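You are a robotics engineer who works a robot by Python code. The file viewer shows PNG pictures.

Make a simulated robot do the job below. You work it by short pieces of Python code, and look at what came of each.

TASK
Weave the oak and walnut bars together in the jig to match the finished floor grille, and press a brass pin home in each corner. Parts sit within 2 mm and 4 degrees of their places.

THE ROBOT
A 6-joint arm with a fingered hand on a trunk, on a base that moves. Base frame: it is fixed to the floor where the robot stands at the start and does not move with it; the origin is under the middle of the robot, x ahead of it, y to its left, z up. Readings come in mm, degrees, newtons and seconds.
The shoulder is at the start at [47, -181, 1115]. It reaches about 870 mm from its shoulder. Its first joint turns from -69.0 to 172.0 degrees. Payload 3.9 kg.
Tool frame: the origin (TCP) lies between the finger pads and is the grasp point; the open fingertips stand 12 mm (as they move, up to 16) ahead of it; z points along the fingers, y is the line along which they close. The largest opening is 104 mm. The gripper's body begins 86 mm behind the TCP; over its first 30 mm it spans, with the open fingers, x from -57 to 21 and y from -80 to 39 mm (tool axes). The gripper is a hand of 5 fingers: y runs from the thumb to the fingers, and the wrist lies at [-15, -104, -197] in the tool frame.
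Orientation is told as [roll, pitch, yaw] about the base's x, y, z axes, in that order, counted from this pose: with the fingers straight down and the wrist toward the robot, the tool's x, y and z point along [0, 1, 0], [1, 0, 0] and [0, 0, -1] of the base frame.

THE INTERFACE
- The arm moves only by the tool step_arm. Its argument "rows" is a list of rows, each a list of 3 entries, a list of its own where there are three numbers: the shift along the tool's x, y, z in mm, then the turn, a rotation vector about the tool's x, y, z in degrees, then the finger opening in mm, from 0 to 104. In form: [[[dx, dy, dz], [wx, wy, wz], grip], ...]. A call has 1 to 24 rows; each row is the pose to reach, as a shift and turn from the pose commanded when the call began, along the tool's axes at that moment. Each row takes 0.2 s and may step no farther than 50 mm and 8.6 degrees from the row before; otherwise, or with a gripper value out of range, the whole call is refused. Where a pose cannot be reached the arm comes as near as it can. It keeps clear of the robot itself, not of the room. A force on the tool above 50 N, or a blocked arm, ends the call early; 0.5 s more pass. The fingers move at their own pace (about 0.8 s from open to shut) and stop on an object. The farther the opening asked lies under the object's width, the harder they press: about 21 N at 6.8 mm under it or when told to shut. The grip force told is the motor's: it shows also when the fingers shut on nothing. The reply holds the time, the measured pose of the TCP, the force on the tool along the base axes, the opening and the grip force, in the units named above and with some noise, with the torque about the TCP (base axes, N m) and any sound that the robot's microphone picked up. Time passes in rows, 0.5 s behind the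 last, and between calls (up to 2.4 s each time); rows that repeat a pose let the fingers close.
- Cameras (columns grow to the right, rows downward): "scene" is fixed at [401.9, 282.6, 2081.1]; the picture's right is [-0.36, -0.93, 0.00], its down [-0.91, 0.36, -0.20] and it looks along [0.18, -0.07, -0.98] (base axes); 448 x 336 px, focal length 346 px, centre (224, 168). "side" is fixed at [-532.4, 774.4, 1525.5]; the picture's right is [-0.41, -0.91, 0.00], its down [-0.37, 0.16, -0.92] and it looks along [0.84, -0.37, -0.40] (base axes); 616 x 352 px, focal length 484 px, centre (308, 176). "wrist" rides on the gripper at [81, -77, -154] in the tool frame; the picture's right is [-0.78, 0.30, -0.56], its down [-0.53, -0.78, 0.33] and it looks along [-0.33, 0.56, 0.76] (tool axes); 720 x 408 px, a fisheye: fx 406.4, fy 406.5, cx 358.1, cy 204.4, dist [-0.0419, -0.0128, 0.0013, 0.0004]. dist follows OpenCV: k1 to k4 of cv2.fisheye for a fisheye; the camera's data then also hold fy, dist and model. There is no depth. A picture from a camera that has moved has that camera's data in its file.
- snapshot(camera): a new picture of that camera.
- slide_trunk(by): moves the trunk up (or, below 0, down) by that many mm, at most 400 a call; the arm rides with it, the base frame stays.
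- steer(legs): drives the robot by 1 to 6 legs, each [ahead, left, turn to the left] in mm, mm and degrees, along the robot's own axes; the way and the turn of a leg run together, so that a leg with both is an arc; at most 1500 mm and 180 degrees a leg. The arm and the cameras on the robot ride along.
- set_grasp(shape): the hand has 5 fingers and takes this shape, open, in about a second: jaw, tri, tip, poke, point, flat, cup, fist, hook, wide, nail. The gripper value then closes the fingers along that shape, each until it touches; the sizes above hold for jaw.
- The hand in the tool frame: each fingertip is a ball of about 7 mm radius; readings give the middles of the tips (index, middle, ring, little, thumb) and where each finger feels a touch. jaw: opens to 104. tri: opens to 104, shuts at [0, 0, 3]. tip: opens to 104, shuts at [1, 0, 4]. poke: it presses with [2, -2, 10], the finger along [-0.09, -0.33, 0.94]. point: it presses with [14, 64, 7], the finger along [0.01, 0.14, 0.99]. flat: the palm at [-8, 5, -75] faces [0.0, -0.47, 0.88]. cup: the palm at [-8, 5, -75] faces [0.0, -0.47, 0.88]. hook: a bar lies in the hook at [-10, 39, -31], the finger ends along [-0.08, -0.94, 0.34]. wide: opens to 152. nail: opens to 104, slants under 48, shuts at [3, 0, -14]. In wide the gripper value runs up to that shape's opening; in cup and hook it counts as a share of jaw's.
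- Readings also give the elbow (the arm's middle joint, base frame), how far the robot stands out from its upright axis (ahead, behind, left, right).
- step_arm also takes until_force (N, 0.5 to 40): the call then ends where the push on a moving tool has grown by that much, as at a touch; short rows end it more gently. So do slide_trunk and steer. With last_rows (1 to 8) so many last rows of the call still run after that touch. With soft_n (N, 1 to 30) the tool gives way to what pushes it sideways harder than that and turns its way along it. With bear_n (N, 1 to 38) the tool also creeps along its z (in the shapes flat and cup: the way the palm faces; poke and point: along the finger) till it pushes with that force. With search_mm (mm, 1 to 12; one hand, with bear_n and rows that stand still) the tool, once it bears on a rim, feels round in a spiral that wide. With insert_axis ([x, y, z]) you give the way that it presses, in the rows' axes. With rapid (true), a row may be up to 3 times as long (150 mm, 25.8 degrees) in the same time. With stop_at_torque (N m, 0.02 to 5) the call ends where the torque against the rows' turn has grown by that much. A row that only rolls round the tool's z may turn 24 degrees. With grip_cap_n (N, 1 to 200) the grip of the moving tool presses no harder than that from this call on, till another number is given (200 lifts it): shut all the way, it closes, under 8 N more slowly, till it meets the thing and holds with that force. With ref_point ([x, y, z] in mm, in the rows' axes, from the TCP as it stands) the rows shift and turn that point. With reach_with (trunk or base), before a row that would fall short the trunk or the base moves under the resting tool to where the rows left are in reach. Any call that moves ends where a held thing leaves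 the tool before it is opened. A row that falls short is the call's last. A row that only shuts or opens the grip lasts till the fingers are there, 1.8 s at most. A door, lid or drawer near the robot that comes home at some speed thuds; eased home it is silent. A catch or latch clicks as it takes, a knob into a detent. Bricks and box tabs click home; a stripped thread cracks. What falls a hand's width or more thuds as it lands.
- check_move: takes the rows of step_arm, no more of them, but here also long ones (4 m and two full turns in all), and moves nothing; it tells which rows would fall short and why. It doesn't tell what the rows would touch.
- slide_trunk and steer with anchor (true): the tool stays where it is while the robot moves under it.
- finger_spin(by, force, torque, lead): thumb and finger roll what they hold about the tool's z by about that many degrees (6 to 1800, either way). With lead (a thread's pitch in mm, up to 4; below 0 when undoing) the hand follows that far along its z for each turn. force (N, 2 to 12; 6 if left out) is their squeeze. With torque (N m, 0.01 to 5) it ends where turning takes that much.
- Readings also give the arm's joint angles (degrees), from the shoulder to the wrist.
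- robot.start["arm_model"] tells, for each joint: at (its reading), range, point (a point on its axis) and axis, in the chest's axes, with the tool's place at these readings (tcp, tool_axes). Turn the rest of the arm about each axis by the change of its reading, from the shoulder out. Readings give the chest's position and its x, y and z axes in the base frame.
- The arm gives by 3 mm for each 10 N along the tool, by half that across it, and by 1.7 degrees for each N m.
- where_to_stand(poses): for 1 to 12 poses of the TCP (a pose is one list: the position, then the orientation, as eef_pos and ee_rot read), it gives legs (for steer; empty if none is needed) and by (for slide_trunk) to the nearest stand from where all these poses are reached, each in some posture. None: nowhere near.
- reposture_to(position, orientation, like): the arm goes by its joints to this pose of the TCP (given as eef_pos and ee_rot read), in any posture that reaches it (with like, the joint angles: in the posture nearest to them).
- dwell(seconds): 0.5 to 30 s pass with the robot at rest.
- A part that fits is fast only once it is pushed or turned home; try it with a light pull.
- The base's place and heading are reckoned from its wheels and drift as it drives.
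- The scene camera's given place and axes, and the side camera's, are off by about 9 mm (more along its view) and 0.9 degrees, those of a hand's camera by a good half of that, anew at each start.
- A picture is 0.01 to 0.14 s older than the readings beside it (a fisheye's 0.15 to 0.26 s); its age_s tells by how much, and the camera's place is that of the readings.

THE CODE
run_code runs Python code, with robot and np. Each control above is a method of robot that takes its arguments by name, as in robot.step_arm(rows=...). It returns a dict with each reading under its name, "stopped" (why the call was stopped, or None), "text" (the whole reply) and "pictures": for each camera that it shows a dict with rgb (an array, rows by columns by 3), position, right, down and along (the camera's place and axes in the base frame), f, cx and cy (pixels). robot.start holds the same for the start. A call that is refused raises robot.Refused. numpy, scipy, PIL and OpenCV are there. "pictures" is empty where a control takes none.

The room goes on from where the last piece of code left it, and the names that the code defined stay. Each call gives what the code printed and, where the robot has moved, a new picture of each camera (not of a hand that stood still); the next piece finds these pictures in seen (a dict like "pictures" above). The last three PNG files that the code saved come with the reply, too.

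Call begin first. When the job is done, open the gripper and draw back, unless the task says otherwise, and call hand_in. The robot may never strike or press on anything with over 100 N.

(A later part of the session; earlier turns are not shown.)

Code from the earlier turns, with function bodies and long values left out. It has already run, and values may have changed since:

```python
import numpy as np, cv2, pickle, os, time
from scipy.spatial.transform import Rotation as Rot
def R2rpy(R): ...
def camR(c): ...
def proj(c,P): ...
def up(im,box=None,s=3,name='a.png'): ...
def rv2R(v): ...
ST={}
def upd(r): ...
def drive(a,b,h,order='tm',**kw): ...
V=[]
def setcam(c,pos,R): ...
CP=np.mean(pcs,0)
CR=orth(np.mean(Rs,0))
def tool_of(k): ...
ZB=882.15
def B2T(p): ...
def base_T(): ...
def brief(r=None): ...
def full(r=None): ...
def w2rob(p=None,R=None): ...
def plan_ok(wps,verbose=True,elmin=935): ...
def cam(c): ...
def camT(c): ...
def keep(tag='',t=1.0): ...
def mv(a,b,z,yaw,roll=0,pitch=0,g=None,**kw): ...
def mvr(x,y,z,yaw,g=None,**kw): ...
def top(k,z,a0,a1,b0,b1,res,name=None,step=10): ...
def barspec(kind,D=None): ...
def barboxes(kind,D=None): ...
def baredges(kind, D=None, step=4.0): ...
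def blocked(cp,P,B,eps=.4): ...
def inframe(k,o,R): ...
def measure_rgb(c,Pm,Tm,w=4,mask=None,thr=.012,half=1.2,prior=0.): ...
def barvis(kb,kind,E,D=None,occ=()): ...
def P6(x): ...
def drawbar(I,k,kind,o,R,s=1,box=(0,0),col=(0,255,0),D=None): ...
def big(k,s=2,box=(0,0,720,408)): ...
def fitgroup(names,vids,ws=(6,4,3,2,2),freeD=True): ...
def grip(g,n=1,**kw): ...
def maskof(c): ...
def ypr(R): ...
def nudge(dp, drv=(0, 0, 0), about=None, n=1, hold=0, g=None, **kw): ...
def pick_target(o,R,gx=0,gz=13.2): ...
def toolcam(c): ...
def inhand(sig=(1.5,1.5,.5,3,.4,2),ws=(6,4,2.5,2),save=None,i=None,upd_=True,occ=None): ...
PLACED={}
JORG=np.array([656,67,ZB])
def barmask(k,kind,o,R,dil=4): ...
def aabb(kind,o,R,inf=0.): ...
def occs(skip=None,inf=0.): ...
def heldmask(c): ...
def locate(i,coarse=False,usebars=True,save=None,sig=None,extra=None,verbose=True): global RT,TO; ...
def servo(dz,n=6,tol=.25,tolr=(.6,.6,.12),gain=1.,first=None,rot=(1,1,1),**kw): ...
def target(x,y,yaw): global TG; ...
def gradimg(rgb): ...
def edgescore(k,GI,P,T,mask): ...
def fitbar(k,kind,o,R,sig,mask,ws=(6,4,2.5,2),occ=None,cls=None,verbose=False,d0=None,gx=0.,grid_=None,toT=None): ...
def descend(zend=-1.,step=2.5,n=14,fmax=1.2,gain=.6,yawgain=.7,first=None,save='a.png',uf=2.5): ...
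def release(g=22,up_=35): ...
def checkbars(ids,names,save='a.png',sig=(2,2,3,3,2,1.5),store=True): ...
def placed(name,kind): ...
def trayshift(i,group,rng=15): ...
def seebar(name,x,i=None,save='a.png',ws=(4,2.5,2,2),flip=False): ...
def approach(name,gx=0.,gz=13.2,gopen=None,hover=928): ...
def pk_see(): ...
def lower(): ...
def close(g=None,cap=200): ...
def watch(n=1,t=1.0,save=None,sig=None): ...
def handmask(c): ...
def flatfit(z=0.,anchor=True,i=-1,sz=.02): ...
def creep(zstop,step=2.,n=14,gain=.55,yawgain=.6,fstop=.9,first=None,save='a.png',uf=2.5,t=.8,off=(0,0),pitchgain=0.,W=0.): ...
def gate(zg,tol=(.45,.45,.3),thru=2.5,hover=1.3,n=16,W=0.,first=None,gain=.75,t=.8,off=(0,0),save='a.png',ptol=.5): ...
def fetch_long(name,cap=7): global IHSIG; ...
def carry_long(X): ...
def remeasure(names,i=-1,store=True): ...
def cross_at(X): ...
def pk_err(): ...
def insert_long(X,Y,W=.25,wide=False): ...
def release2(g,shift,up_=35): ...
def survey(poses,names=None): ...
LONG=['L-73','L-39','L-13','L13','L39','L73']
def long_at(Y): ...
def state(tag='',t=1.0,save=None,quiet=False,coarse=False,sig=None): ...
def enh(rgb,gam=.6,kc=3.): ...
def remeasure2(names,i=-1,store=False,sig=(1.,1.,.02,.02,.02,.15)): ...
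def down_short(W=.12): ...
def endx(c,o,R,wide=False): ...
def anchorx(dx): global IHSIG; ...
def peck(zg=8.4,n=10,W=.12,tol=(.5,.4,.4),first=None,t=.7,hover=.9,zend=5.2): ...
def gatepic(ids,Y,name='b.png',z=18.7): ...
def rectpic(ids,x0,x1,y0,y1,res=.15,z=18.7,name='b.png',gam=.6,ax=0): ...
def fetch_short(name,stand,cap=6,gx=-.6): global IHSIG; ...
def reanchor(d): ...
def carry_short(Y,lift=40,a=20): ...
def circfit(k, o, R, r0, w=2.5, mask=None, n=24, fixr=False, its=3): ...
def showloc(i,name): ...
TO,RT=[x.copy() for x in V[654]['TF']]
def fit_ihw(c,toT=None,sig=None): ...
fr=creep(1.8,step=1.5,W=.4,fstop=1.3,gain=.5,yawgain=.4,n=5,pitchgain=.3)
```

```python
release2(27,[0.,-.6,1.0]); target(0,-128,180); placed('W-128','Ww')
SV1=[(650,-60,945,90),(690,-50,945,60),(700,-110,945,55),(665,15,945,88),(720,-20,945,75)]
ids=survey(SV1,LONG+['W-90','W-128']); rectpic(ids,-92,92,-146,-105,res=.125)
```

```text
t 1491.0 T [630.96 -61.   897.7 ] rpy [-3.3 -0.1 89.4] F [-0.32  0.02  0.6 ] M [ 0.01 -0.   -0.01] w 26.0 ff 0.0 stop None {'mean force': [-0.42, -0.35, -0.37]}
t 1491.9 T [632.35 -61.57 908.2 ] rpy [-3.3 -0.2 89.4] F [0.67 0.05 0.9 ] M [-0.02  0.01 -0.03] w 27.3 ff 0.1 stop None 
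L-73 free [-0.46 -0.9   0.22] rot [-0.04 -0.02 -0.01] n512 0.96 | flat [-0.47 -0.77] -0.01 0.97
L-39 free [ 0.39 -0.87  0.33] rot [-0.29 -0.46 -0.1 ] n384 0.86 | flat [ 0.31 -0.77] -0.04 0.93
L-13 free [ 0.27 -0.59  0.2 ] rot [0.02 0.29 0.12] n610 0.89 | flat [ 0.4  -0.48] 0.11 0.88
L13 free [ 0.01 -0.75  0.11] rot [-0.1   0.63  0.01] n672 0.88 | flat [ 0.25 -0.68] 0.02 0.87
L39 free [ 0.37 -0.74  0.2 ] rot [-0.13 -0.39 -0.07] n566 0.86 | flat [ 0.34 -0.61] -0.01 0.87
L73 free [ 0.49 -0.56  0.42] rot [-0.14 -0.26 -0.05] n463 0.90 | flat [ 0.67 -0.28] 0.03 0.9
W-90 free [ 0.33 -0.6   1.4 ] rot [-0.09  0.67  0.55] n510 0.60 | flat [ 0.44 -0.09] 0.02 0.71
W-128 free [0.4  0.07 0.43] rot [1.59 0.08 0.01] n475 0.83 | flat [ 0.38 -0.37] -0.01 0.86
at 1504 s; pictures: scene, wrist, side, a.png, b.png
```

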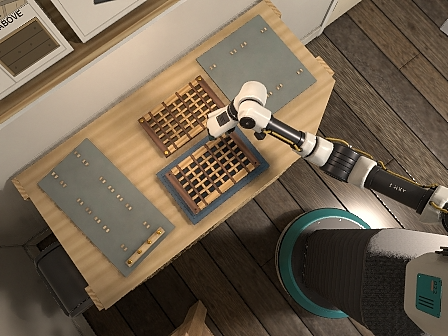

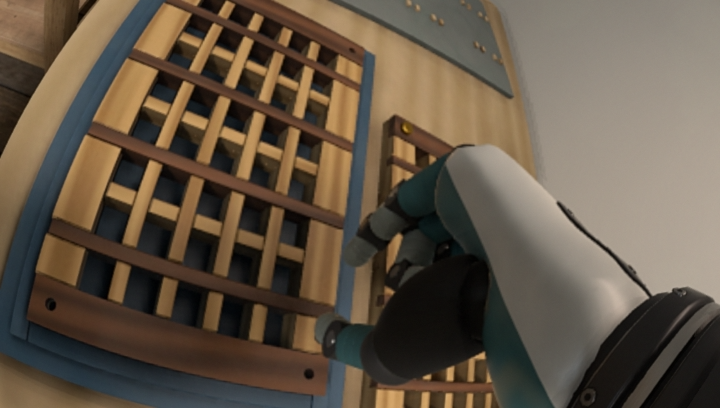

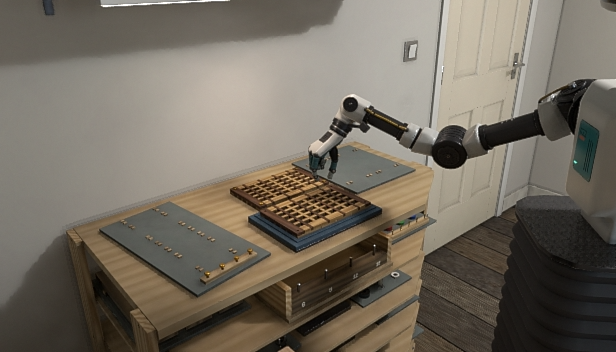

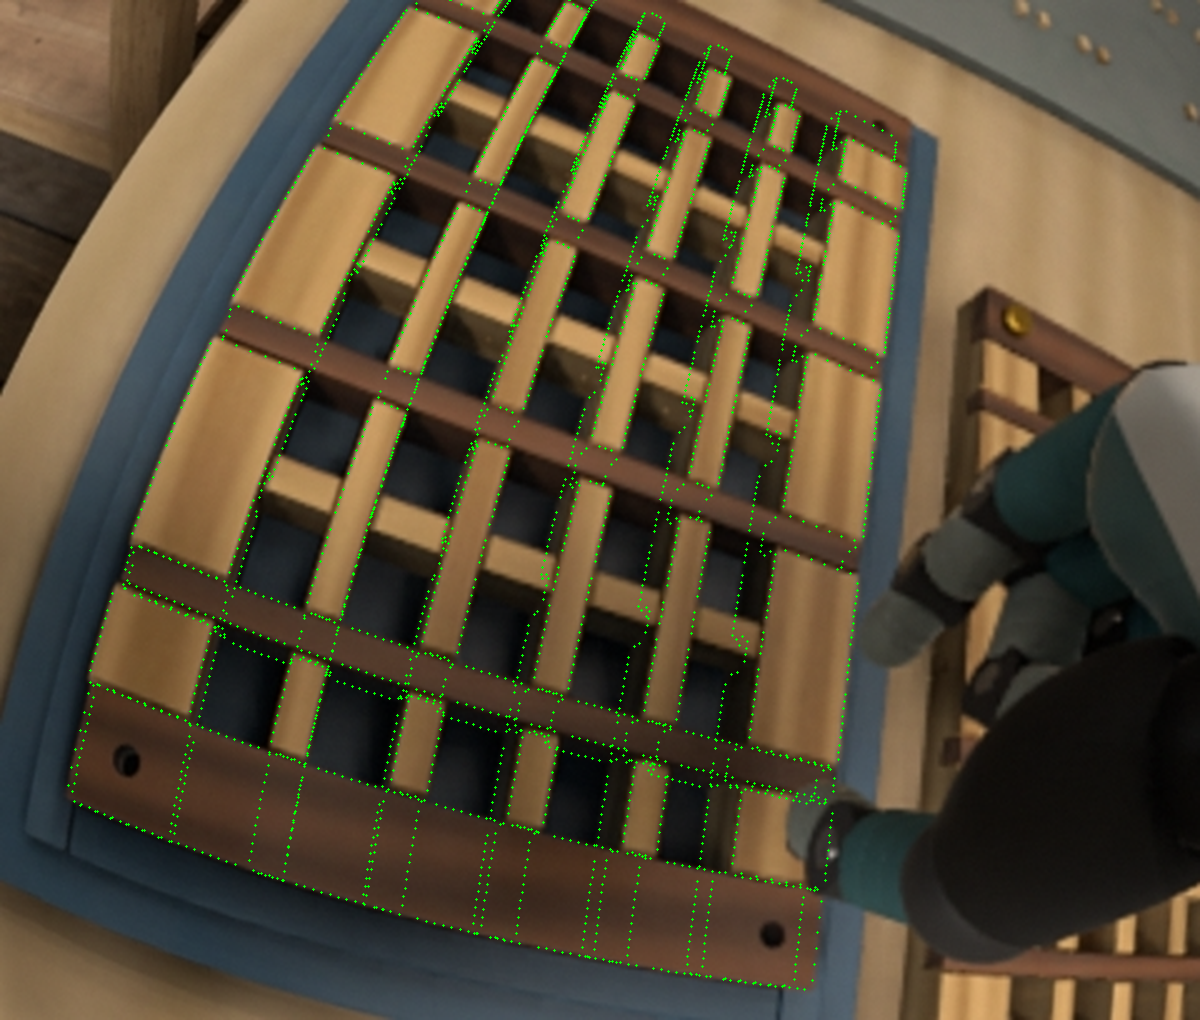

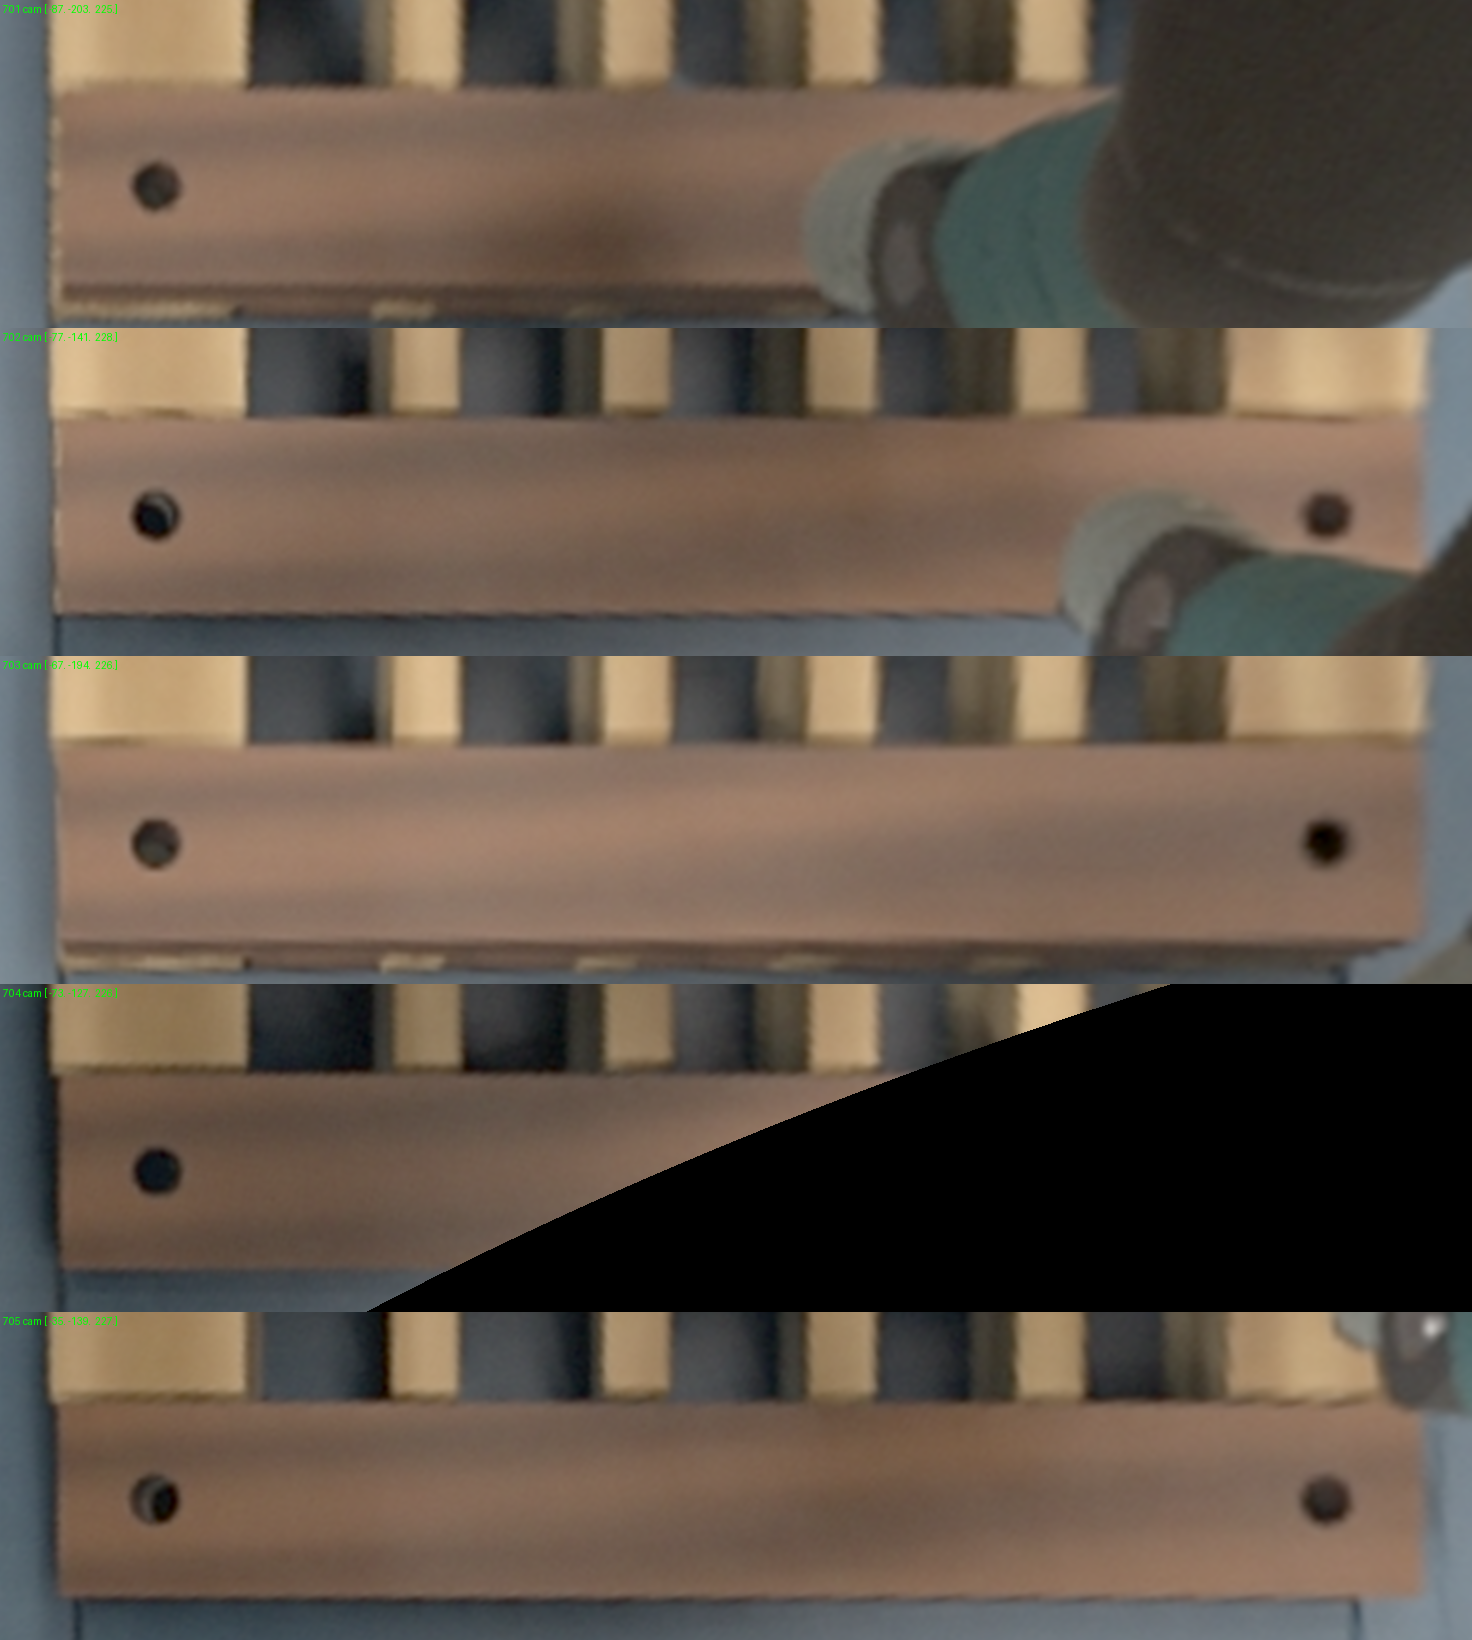

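```python
import glob
import re
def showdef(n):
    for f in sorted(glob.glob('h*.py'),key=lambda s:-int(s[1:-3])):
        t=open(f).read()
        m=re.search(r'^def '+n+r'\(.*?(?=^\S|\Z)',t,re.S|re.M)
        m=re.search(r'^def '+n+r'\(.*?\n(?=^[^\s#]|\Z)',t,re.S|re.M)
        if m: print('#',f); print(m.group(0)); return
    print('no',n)
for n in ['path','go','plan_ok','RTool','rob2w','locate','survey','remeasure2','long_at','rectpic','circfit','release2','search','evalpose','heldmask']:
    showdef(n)
full()
```

```text
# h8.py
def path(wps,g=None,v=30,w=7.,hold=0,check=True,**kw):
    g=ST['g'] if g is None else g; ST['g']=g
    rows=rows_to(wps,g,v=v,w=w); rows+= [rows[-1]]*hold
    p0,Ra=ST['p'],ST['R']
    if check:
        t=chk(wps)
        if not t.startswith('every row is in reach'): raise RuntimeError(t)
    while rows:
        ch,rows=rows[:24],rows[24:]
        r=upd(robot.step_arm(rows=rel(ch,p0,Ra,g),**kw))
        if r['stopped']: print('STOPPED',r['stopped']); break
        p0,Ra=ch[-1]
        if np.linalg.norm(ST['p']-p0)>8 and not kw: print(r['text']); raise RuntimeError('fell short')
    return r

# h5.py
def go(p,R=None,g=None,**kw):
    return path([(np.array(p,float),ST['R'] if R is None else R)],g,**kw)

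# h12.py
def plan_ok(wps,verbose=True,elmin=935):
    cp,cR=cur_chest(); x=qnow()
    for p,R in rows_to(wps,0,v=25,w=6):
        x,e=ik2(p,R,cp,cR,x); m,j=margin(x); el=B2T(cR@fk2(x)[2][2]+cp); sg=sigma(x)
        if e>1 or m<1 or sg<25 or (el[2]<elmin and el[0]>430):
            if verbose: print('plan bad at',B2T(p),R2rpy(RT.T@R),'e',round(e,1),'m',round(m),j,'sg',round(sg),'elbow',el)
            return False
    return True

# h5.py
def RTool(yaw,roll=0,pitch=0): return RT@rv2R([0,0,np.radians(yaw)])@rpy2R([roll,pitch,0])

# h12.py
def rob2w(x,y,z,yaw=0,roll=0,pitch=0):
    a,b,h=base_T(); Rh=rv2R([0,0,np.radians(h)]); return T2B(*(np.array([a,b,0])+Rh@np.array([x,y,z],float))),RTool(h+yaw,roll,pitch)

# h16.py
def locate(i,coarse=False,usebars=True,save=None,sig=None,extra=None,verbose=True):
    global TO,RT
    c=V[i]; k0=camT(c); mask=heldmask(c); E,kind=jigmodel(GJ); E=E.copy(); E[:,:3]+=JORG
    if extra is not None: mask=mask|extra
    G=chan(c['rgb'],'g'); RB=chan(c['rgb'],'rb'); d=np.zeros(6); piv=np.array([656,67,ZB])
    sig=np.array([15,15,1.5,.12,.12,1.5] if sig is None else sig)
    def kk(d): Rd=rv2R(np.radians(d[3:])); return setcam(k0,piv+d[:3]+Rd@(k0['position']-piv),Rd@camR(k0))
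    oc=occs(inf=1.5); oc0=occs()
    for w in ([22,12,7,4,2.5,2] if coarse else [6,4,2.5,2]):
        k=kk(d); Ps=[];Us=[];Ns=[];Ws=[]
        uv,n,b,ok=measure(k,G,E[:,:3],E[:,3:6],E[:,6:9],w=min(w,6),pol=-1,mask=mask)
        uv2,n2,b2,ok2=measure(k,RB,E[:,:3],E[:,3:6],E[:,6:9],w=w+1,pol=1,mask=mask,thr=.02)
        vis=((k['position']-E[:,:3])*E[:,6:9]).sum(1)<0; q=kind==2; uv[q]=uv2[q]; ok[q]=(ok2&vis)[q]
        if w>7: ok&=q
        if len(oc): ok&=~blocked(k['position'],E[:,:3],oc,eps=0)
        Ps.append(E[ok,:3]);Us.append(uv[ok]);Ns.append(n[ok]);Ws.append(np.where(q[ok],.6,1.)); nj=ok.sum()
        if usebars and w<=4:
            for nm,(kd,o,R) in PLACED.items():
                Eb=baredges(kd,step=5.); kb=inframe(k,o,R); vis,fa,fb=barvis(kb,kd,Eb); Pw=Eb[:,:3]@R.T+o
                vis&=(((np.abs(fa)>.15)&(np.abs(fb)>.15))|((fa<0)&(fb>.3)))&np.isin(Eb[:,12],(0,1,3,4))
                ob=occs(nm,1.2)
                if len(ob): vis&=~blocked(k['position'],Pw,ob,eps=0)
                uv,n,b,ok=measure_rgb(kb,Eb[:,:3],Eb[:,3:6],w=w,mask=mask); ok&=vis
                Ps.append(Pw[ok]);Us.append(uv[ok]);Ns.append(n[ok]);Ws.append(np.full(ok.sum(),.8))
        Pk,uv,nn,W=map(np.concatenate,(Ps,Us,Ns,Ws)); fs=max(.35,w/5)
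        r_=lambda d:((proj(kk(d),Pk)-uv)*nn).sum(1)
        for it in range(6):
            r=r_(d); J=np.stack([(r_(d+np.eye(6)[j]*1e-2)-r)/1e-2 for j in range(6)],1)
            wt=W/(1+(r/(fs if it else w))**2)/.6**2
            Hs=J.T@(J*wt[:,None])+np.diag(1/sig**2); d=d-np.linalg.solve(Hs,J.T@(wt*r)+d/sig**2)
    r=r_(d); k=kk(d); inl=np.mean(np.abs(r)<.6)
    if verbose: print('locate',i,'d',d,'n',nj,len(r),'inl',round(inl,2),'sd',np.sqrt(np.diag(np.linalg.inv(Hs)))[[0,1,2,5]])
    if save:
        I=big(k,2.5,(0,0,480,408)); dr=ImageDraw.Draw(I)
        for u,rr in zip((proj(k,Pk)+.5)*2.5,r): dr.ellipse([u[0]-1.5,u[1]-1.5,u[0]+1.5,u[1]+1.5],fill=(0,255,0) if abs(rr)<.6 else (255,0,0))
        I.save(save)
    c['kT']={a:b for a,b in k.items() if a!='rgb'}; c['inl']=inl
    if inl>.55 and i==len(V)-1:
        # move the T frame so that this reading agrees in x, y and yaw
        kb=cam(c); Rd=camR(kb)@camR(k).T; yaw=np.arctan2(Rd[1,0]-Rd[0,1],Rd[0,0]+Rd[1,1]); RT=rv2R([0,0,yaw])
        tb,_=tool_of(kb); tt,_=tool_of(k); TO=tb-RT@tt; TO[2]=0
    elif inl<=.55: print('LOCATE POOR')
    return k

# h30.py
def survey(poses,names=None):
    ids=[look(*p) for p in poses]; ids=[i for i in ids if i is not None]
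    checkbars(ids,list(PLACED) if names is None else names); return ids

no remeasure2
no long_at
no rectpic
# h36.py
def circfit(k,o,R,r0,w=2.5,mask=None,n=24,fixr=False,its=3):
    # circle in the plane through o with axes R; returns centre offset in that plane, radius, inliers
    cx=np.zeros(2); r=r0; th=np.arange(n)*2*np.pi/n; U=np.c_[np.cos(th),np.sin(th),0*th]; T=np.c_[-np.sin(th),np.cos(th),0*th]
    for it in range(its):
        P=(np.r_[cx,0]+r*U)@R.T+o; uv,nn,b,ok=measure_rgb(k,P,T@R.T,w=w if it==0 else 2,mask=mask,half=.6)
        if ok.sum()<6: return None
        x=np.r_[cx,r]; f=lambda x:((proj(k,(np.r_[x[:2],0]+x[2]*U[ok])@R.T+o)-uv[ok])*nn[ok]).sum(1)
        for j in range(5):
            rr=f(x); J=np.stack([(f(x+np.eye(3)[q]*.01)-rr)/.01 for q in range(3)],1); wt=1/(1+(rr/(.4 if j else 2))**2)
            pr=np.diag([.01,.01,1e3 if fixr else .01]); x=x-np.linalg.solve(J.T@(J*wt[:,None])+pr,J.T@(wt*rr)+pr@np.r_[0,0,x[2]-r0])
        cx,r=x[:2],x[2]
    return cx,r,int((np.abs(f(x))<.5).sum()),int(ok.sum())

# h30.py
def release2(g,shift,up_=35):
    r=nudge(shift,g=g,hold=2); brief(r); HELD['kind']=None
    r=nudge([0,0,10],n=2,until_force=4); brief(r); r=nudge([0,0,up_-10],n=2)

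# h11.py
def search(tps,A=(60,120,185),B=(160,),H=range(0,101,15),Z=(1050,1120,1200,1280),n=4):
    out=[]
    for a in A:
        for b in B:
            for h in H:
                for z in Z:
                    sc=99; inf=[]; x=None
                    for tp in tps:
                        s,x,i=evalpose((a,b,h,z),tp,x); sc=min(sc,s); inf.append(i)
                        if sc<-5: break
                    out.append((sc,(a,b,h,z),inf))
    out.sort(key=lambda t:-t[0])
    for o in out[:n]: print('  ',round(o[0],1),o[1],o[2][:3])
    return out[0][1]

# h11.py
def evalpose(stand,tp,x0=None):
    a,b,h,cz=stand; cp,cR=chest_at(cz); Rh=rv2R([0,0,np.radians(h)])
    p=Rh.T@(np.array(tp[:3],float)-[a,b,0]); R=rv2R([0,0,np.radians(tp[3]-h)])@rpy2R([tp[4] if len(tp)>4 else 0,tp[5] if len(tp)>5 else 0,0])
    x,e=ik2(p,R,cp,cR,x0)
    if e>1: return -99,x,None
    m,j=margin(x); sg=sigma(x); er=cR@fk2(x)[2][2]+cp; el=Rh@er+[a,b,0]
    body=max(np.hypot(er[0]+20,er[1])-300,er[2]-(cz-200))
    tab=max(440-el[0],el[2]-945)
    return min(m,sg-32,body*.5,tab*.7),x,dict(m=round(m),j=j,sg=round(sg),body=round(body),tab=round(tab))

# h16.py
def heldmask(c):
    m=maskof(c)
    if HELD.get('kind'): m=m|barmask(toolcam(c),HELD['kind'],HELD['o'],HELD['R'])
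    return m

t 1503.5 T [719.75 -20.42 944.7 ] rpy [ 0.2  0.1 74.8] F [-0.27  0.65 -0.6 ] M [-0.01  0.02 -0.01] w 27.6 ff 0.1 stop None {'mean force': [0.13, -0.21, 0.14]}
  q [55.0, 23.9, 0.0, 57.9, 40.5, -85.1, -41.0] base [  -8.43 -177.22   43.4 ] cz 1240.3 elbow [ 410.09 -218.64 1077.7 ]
at 1504 s; pictures: none, as the robot has not moved
```

```python
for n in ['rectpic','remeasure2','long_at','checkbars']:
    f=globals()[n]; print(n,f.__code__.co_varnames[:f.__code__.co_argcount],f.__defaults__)
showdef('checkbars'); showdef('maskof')
print(JORG,ZB,CP,CR)
for k,(kd,o,R) in PLACED.items(): print(k,kd,o-[656,67,0],R2rpy(R) if False else np.round(np.degrees(Rot.from_matrix(R).as_rotvec()),2) if 'Rot' in globals() else '')
s1=robot.snapshot(camera='scene'); s2=robot.snapshot(camera='wrist'); s3=robot.snapshot(camera='side')
up(s1['pictures']['scene']['rgb'],None,2.5,'a.png'); up(s2['pictures']['wrist']['rgb'],None,1.8,'b.png'); up(s3['pictures']['side']['rgb'],None,2,'c.png')
```

```text
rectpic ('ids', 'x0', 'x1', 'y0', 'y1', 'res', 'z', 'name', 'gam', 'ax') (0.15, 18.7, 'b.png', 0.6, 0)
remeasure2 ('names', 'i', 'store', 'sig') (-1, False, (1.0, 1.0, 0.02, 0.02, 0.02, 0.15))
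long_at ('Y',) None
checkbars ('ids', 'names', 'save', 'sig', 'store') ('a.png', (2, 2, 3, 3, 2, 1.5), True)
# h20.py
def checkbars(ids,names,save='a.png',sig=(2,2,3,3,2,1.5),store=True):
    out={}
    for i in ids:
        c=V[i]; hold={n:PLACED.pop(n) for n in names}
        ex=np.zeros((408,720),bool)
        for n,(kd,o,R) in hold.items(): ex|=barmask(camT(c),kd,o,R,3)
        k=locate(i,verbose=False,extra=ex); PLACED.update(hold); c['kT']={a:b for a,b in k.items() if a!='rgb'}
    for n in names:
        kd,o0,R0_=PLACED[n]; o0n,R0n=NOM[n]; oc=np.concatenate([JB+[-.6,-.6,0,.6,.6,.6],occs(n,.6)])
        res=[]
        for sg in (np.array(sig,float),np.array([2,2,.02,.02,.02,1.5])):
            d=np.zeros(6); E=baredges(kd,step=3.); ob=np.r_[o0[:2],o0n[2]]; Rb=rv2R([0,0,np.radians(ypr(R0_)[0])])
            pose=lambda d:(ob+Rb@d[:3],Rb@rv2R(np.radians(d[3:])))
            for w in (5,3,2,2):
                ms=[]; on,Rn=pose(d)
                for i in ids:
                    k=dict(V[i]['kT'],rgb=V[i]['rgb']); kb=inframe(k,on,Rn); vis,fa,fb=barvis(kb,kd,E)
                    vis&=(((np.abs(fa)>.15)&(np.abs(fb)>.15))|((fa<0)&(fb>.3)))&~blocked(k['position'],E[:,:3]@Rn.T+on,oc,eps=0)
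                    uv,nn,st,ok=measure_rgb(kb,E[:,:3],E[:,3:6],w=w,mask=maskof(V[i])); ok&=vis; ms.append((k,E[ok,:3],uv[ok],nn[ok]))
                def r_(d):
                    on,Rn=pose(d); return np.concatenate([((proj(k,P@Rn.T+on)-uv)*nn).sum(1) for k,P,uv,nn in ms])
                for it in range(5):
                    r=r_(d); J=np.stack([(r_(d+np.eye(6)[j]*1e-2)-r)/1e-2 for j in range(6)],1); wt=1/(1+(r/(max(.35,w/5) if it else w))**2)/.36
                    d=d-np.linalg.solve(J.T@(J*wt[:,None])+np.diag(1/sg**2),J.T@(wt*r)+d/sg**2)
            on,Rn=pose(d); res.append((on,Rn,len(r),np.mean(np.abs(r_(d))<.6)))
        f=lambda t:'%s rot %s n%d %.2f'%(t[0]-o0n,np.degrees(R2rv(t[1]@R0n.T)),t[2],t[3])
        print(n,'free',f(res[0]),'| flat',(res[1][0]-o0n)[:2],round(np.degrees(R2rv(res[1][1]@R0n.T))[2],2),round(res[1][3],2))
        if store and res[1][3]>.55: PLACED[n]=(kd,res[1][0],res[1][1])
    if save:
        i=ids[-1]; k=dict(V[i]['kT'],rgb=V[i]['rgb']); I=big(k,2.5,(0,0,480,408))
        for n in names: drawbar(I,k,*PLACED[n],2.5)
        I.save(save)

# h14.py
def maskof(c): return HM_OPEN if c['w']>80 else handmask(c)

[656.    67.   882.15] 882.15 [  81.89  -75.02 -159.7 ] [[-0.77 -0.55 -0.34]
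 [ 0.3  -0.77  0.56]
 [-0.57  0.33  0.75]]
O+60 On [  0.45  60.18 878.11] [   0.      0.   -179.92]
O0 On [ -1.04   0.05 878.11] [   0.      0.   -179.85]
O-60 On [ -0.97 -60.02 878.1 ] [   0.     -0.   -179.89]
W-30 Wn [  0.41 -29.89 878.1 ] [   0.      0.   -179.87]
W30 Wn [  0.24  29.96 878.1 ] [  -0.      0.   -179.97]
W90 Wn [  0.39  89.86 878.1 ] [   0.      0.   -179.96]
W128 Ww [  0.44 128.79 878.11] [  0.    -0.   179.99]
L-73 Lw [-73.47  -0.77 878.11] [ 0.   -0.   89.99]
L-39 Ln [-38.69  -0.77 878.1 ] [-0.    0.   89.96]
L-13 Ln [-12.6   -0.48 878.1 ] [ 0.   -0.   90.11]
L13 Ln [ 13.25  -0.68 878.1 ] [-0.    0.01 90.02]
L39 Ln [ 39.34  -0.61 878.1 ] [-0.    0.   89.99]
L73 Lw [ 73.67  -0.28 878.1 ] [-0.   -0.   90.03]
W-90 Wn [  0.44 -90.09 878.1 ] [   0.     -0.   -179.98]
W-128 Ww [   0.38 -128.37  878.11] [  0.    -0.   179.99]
at 1504 s; pictures: a.png, b.png, c.png
```

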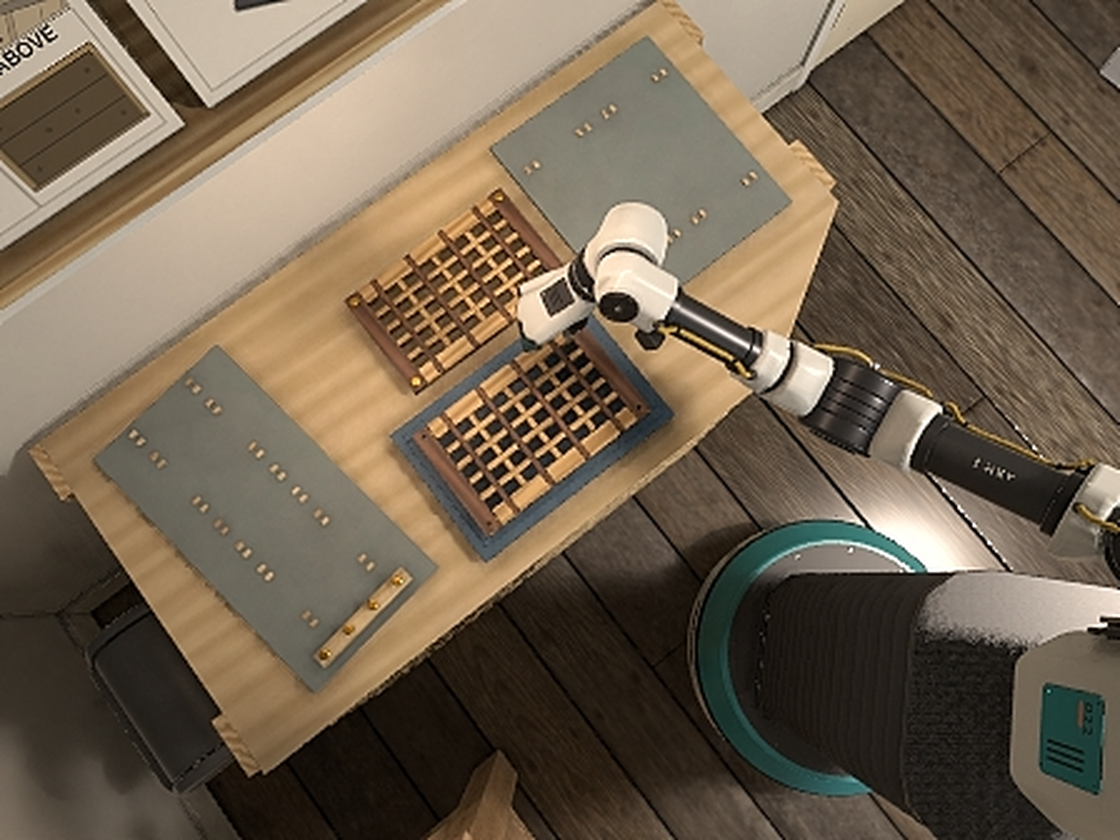

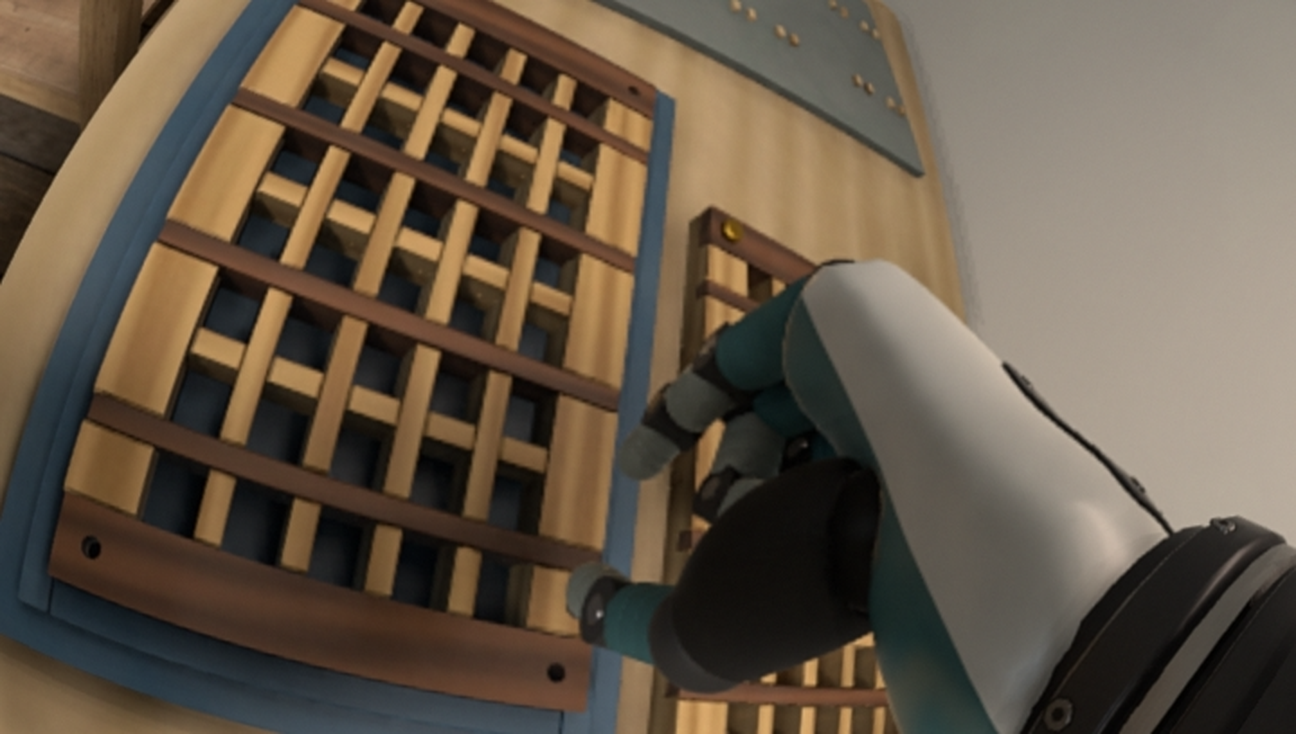

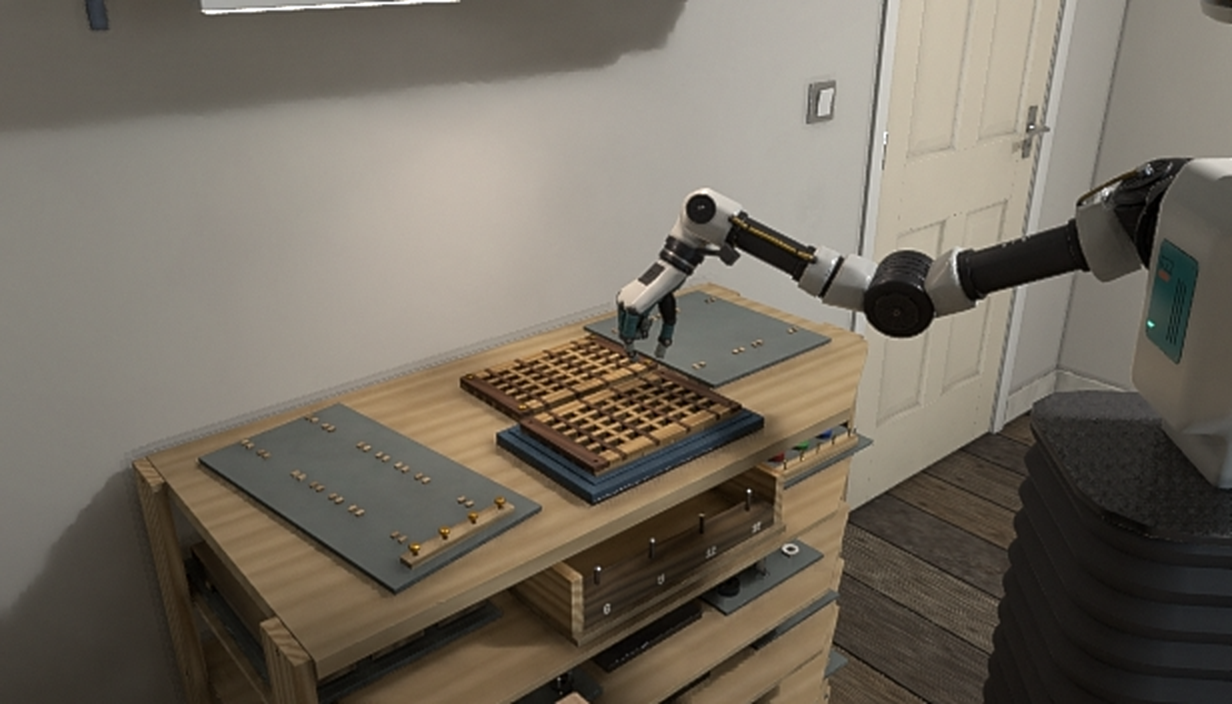

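```python
mv(720,-20,960,88); drive(-66,-55,44); full()
mv(656-100,67,935,90); grip(0,n=4,grip_cap_n=5); i=keep('push'); k=locate(i,coarse=True,save='a.png'); full()
print(ST['r']['fingertips']); print([B2T(p) for p in ST['r']['fingertips']] if np.abs(np.array(ST['r']['fingertips'])).max()>300 else '')
remeasure2(['L-73'])
```

```text
t 1507.3 T [663.47 104.6  960.1 ] rpy [ 0.   0.2 88.2] F [ 0.39  0.16 -0.3 ] M [-0.03  0.02 -0.02] w 27.6 ff 0.1 stop None 
  q [63.7, 23.9, 0.0, 45.5, 43.6, -89.6, -57.1] base [-67.69 -57.02  43.3 ] cz 1238.7 elbow [ 368.98  -80.86 1119.6 ]
locate 706 d [ 0.94 -1.56  0.37  0.04  0.01 -0.07] n 6 128 inl 0.95 sd [0.21 0.14 0.26 0.07]
t 1512.4 T [558.57  65.83 935.3 ] rpy [-0.1  -0.1  89.93] F [-0.22 -0.02 -0.7 ] M [-0.01 -0.02  0.02] w 0.0 ff 4.8 stop None {'mean force': [-0.19, -0.1, -0.16]}
  q [33.1, 31.6, 0.0, 92.4, 57.5, -94.4, -36.6] base [-66.83 -57.92  43.23] cz 1239.4 elbow [ 317.25 -188.41 1011.6 ]
[[3.3, 3.2, 3.5], [-9.2, -2.8, -56.9], [-24.8, -5.6, -63.6], [-37.4, -5.7, -69.9], [-0.5, -6.2, 2.2]]

   L-73 [-0.4  -0.74] -0.03 n 75 0.68 sd [0.07 0.12 0.06]
at 1512 s; pictures: scene, wrist, side, a.png
```

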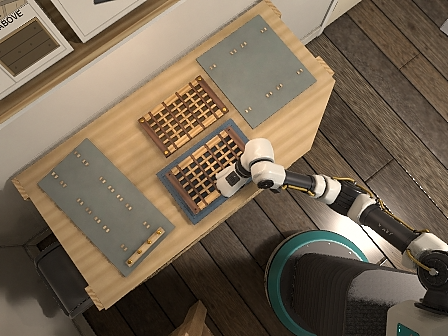

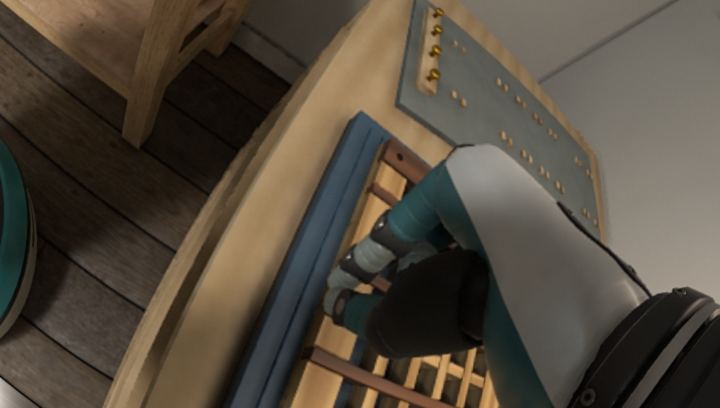

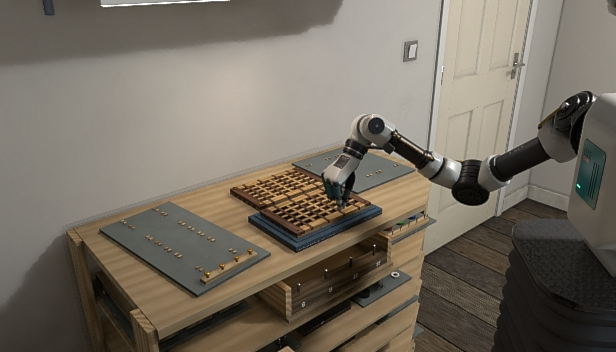

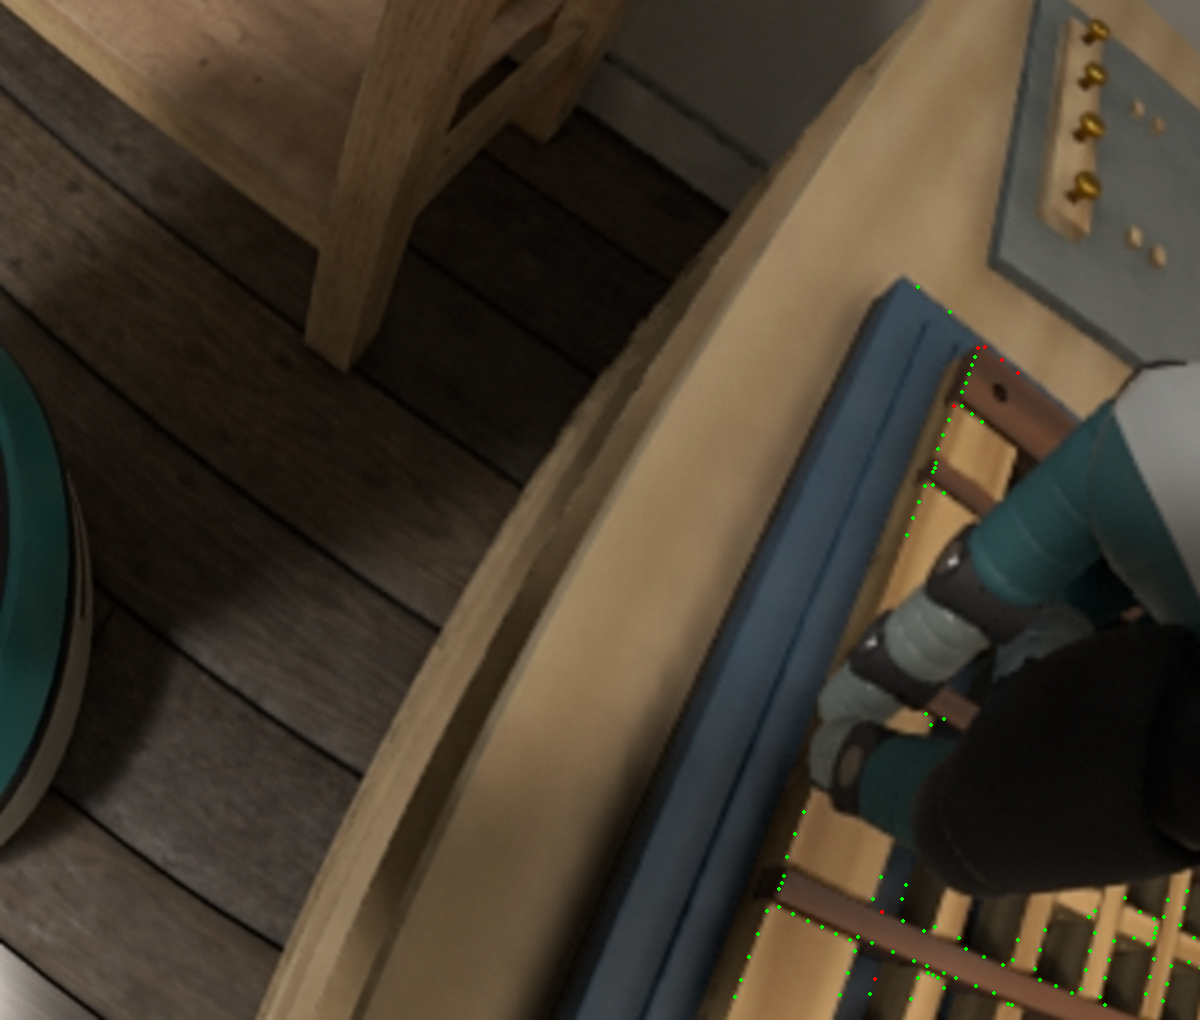

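```python
def tipsT(n=4):
    A=[]
    for _ in range(n):
        r=upd(robot.dwell(seconds=.5)); A.append(r['fingertips'])
    A=np.mean(A,0); return A,np.array([B2T(ST['p']+ST['R']@a) for a in A])
grip(8,n=3)
A,P=tipsT(); print(A[[0,4]],P[[0,4]]-[656,67,0])
mv(656-85.5-7-4.5,67+10,910,90); r=nudge([0,0,896.3-B2T(ST['p'])[2]],n=4,until_force=3); brief()
i=keep('push'); k=locate(i,save='a.png'); A,P=tipsT(); print(A[[0,4]],P[[0,4]]-[656,67,0]); remeasure2(['L-73','W-30','W30'])
```

```text
[[  1.   10.6   4.1]
 [ -0.4 -12.1   3. ]] [[-98.42   9.44 931.22]
 [-97.04 -13.26 932.28]]
t 1517.6 T [557.61  77.29 896.5 ] rpy [ 0.3   0.3  90.33] F [-0.33  0.25  0.5 ] M [-0.01  0.01 -0.01] w 9.3 ff 0.1 stop None 
locate 707 d [ 0.38  0.83 -0.72  0.01 -0.    0.09] n 3 68 inl 0.9 sd [0.26 0.19 0.3  0.11]
[[  1.   10.6   4.1]
 [ -0.4 -12.1   3. ]] [[-99.08  21.41 892.55]
 [-97.5   -1.27 893.76]]
   L-73 [-0.41 -0.72] 0.0 n 38 0.71 sd [0.09 0.11 0.08]
   W-30 [0.39 0.06] 0.07 n 24 0.79 sd [0.16 0.18 0.13]
   W30 [ 0.24 -0.04] 0.03 n 0 nan sd [1.   1.   0.15]
at 1521 s; pictures: scene, wrist, side, a.png
```

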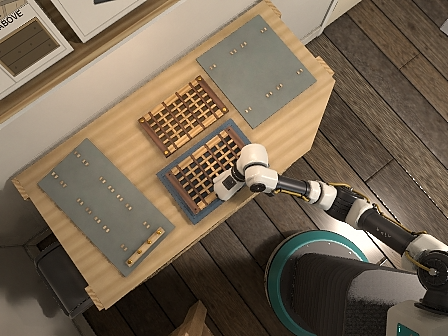

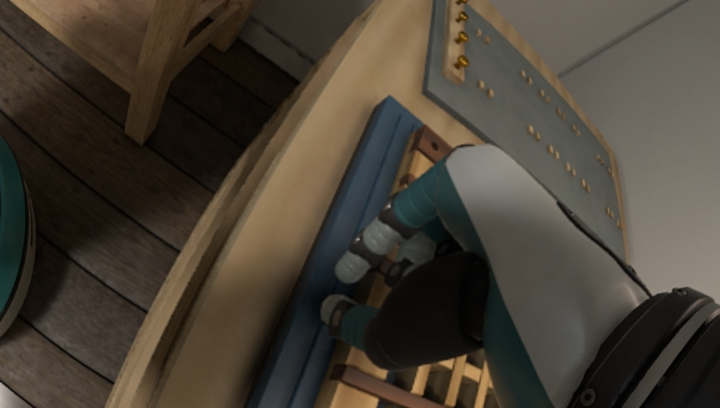

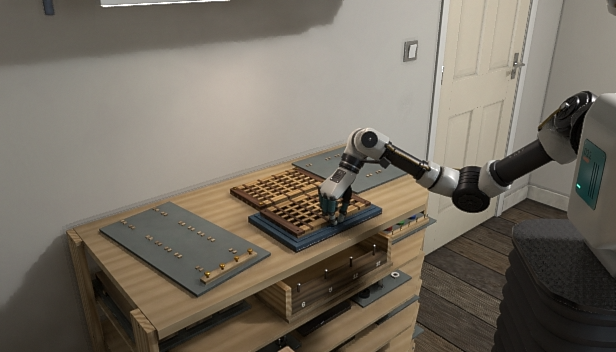

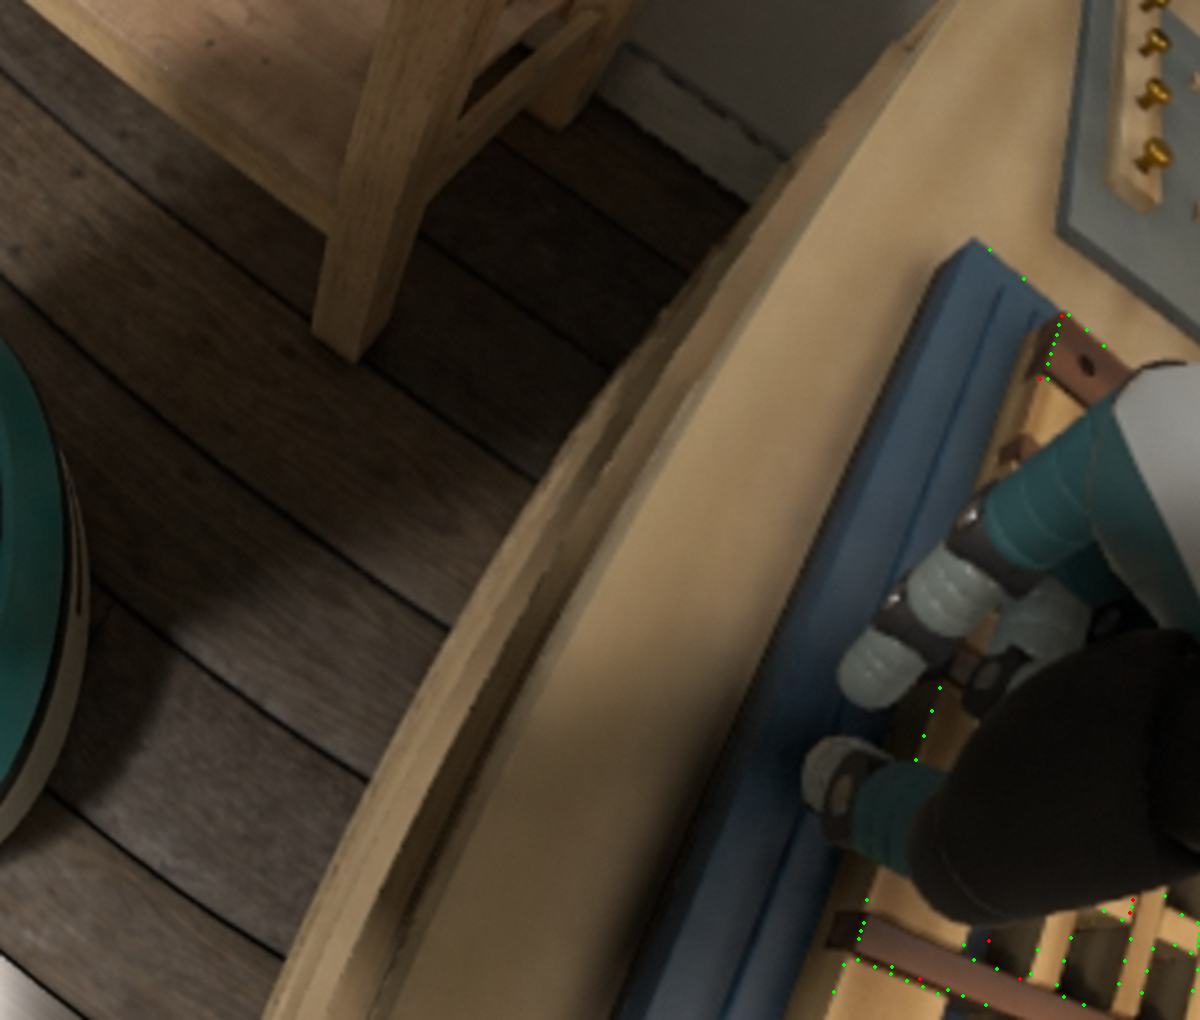

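```python
open('h39.py','w').write('''
def edgeset(i,names):
    # points on visible bar edges (and jig edges) in view i, with the bar that each belongs to
    c=V[i]; k=dict(c['kT'],rgb=c['rgb']); mask=heldmask(c); out=[]
    for nm,(kd,o,R) in PLACED.items():
        Eb=baredges(kd,step=2.5); kb=inframe(k,o,R); vis,fa,fb=barvis(kb,kd,Eb); Pw=Eb[:,:3]@R.T+o
        vis&=(((np.abs(fa)>.15)&(np.abs(fb)>.15))|((fa<0)&(fb>.3)))&np.isin(Eb[:,12],(0,1,3,4))
        vis&=~blocked(k['position'],Pw,occs(nm,1.2),eps=0)
        uv,n,b,ok=measure_rgb(k,Pw,Eb[:,3:6]@R.T,w=2,mask=mask); ok&=vis
        r=((proj(k,Pw)-uv)*n).sum(1); ok&=np.abs(r)<1.0
        for j in np.nonzero(ok)[0]: out.append((Pw[j],R@Eb[j,3:6],r[j],names.index(nm) if nm in names else -1))
    return [np.array([t[q] for t in out]) for q in range(4)]
def dtrack(ref,i,names,x0=None):
    P,T,r0,idx=ref; c=V[i]; k0=camT(c); mask=heldmask(c); piv=np.array([656,67,896.]); nb=len(names)
    def kk(d): Rd=rv2R(np.radians(d[3:6])); return setcam(k0,piv+d[:3]+Rd@(k0['position']-piv),Rd@camR(k0))
    def PP(d):
        Q=P.copy()
        for j,n in enumerate(names):
            o=PLACED[n][1]; q=idx==j; e=d[6+3*j:9+3*j]; Q[q]=(P[q]-o)@rv2R([0,0,np.radians(e[2])]).T+o+[e[0],e[1],0]
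        return Q
    d=np.zeros(6+3*nb); sig=np.r_[2,2,1.,.1,.1,.2,np.tile([1,.5,.15],nb)]
    if x0 is not None: d[6:]=x0[6:]
    for w in (4,2.5,2):
        uv,n,b,ok=measure_rgb(dict(kk(d),rgb=c['rgb']),PP(d),T,w=w,mask=mask)
        f=lambda d:(((proj(kk(d),PP(d))-uv)*n).sum(1)-r0)[ok]
        for it in range(5):
            r=f(d); J=np.stack([(f(d+np.eye(len(d))[j]*1e-2)-r)/1e-2 for j in range(len(d))],1); wt=1/(1+(r/(.25 if it else w))**2)/.09
            d=d-np.linalg.solve(J.T@(J*wt[:,None])+np.diag(1/sig**2),J.T@(wt*r)+d/sig**2)
    return d,np.mean(np.abs(f(d))<.4),tool_of(kk(d))[0]
'''); exec(open('h39.py').read())
nms=['L-73']; ref=edgeset(707,nms); print(np.bincount(ref[3]+1))
d=None
for s in (1.5,1.0):
    nudge([s,0,0],hold=1,until_force=3); i=keep('push',.7); d,inl,tp=dtrack(ref,i,nms,d); print(i,'bar',d[6:],round(inl,2),'tool',tp-[656,67,0],B2T(ST['p'])-[656,67,0],'F',RT.T@np.array(V[i]['F']))
```

```text
[88 23]
708 bar [-0.01 -0.04 -0.  ] 0.97 tool [-96.13   7.63 896.27] [-95.52   9.71 896.5 ] F [-0.01  0.07 -0.09]
709 bar [ 0.01 -0.04 -0.  ] 0.97 tool [-96.15   7.65 896.23] [-95.65   9.66 896.4 ] F [ 0.25 -0.36  0.14]
at 1523 s; pictures: scene, wrist, side
```

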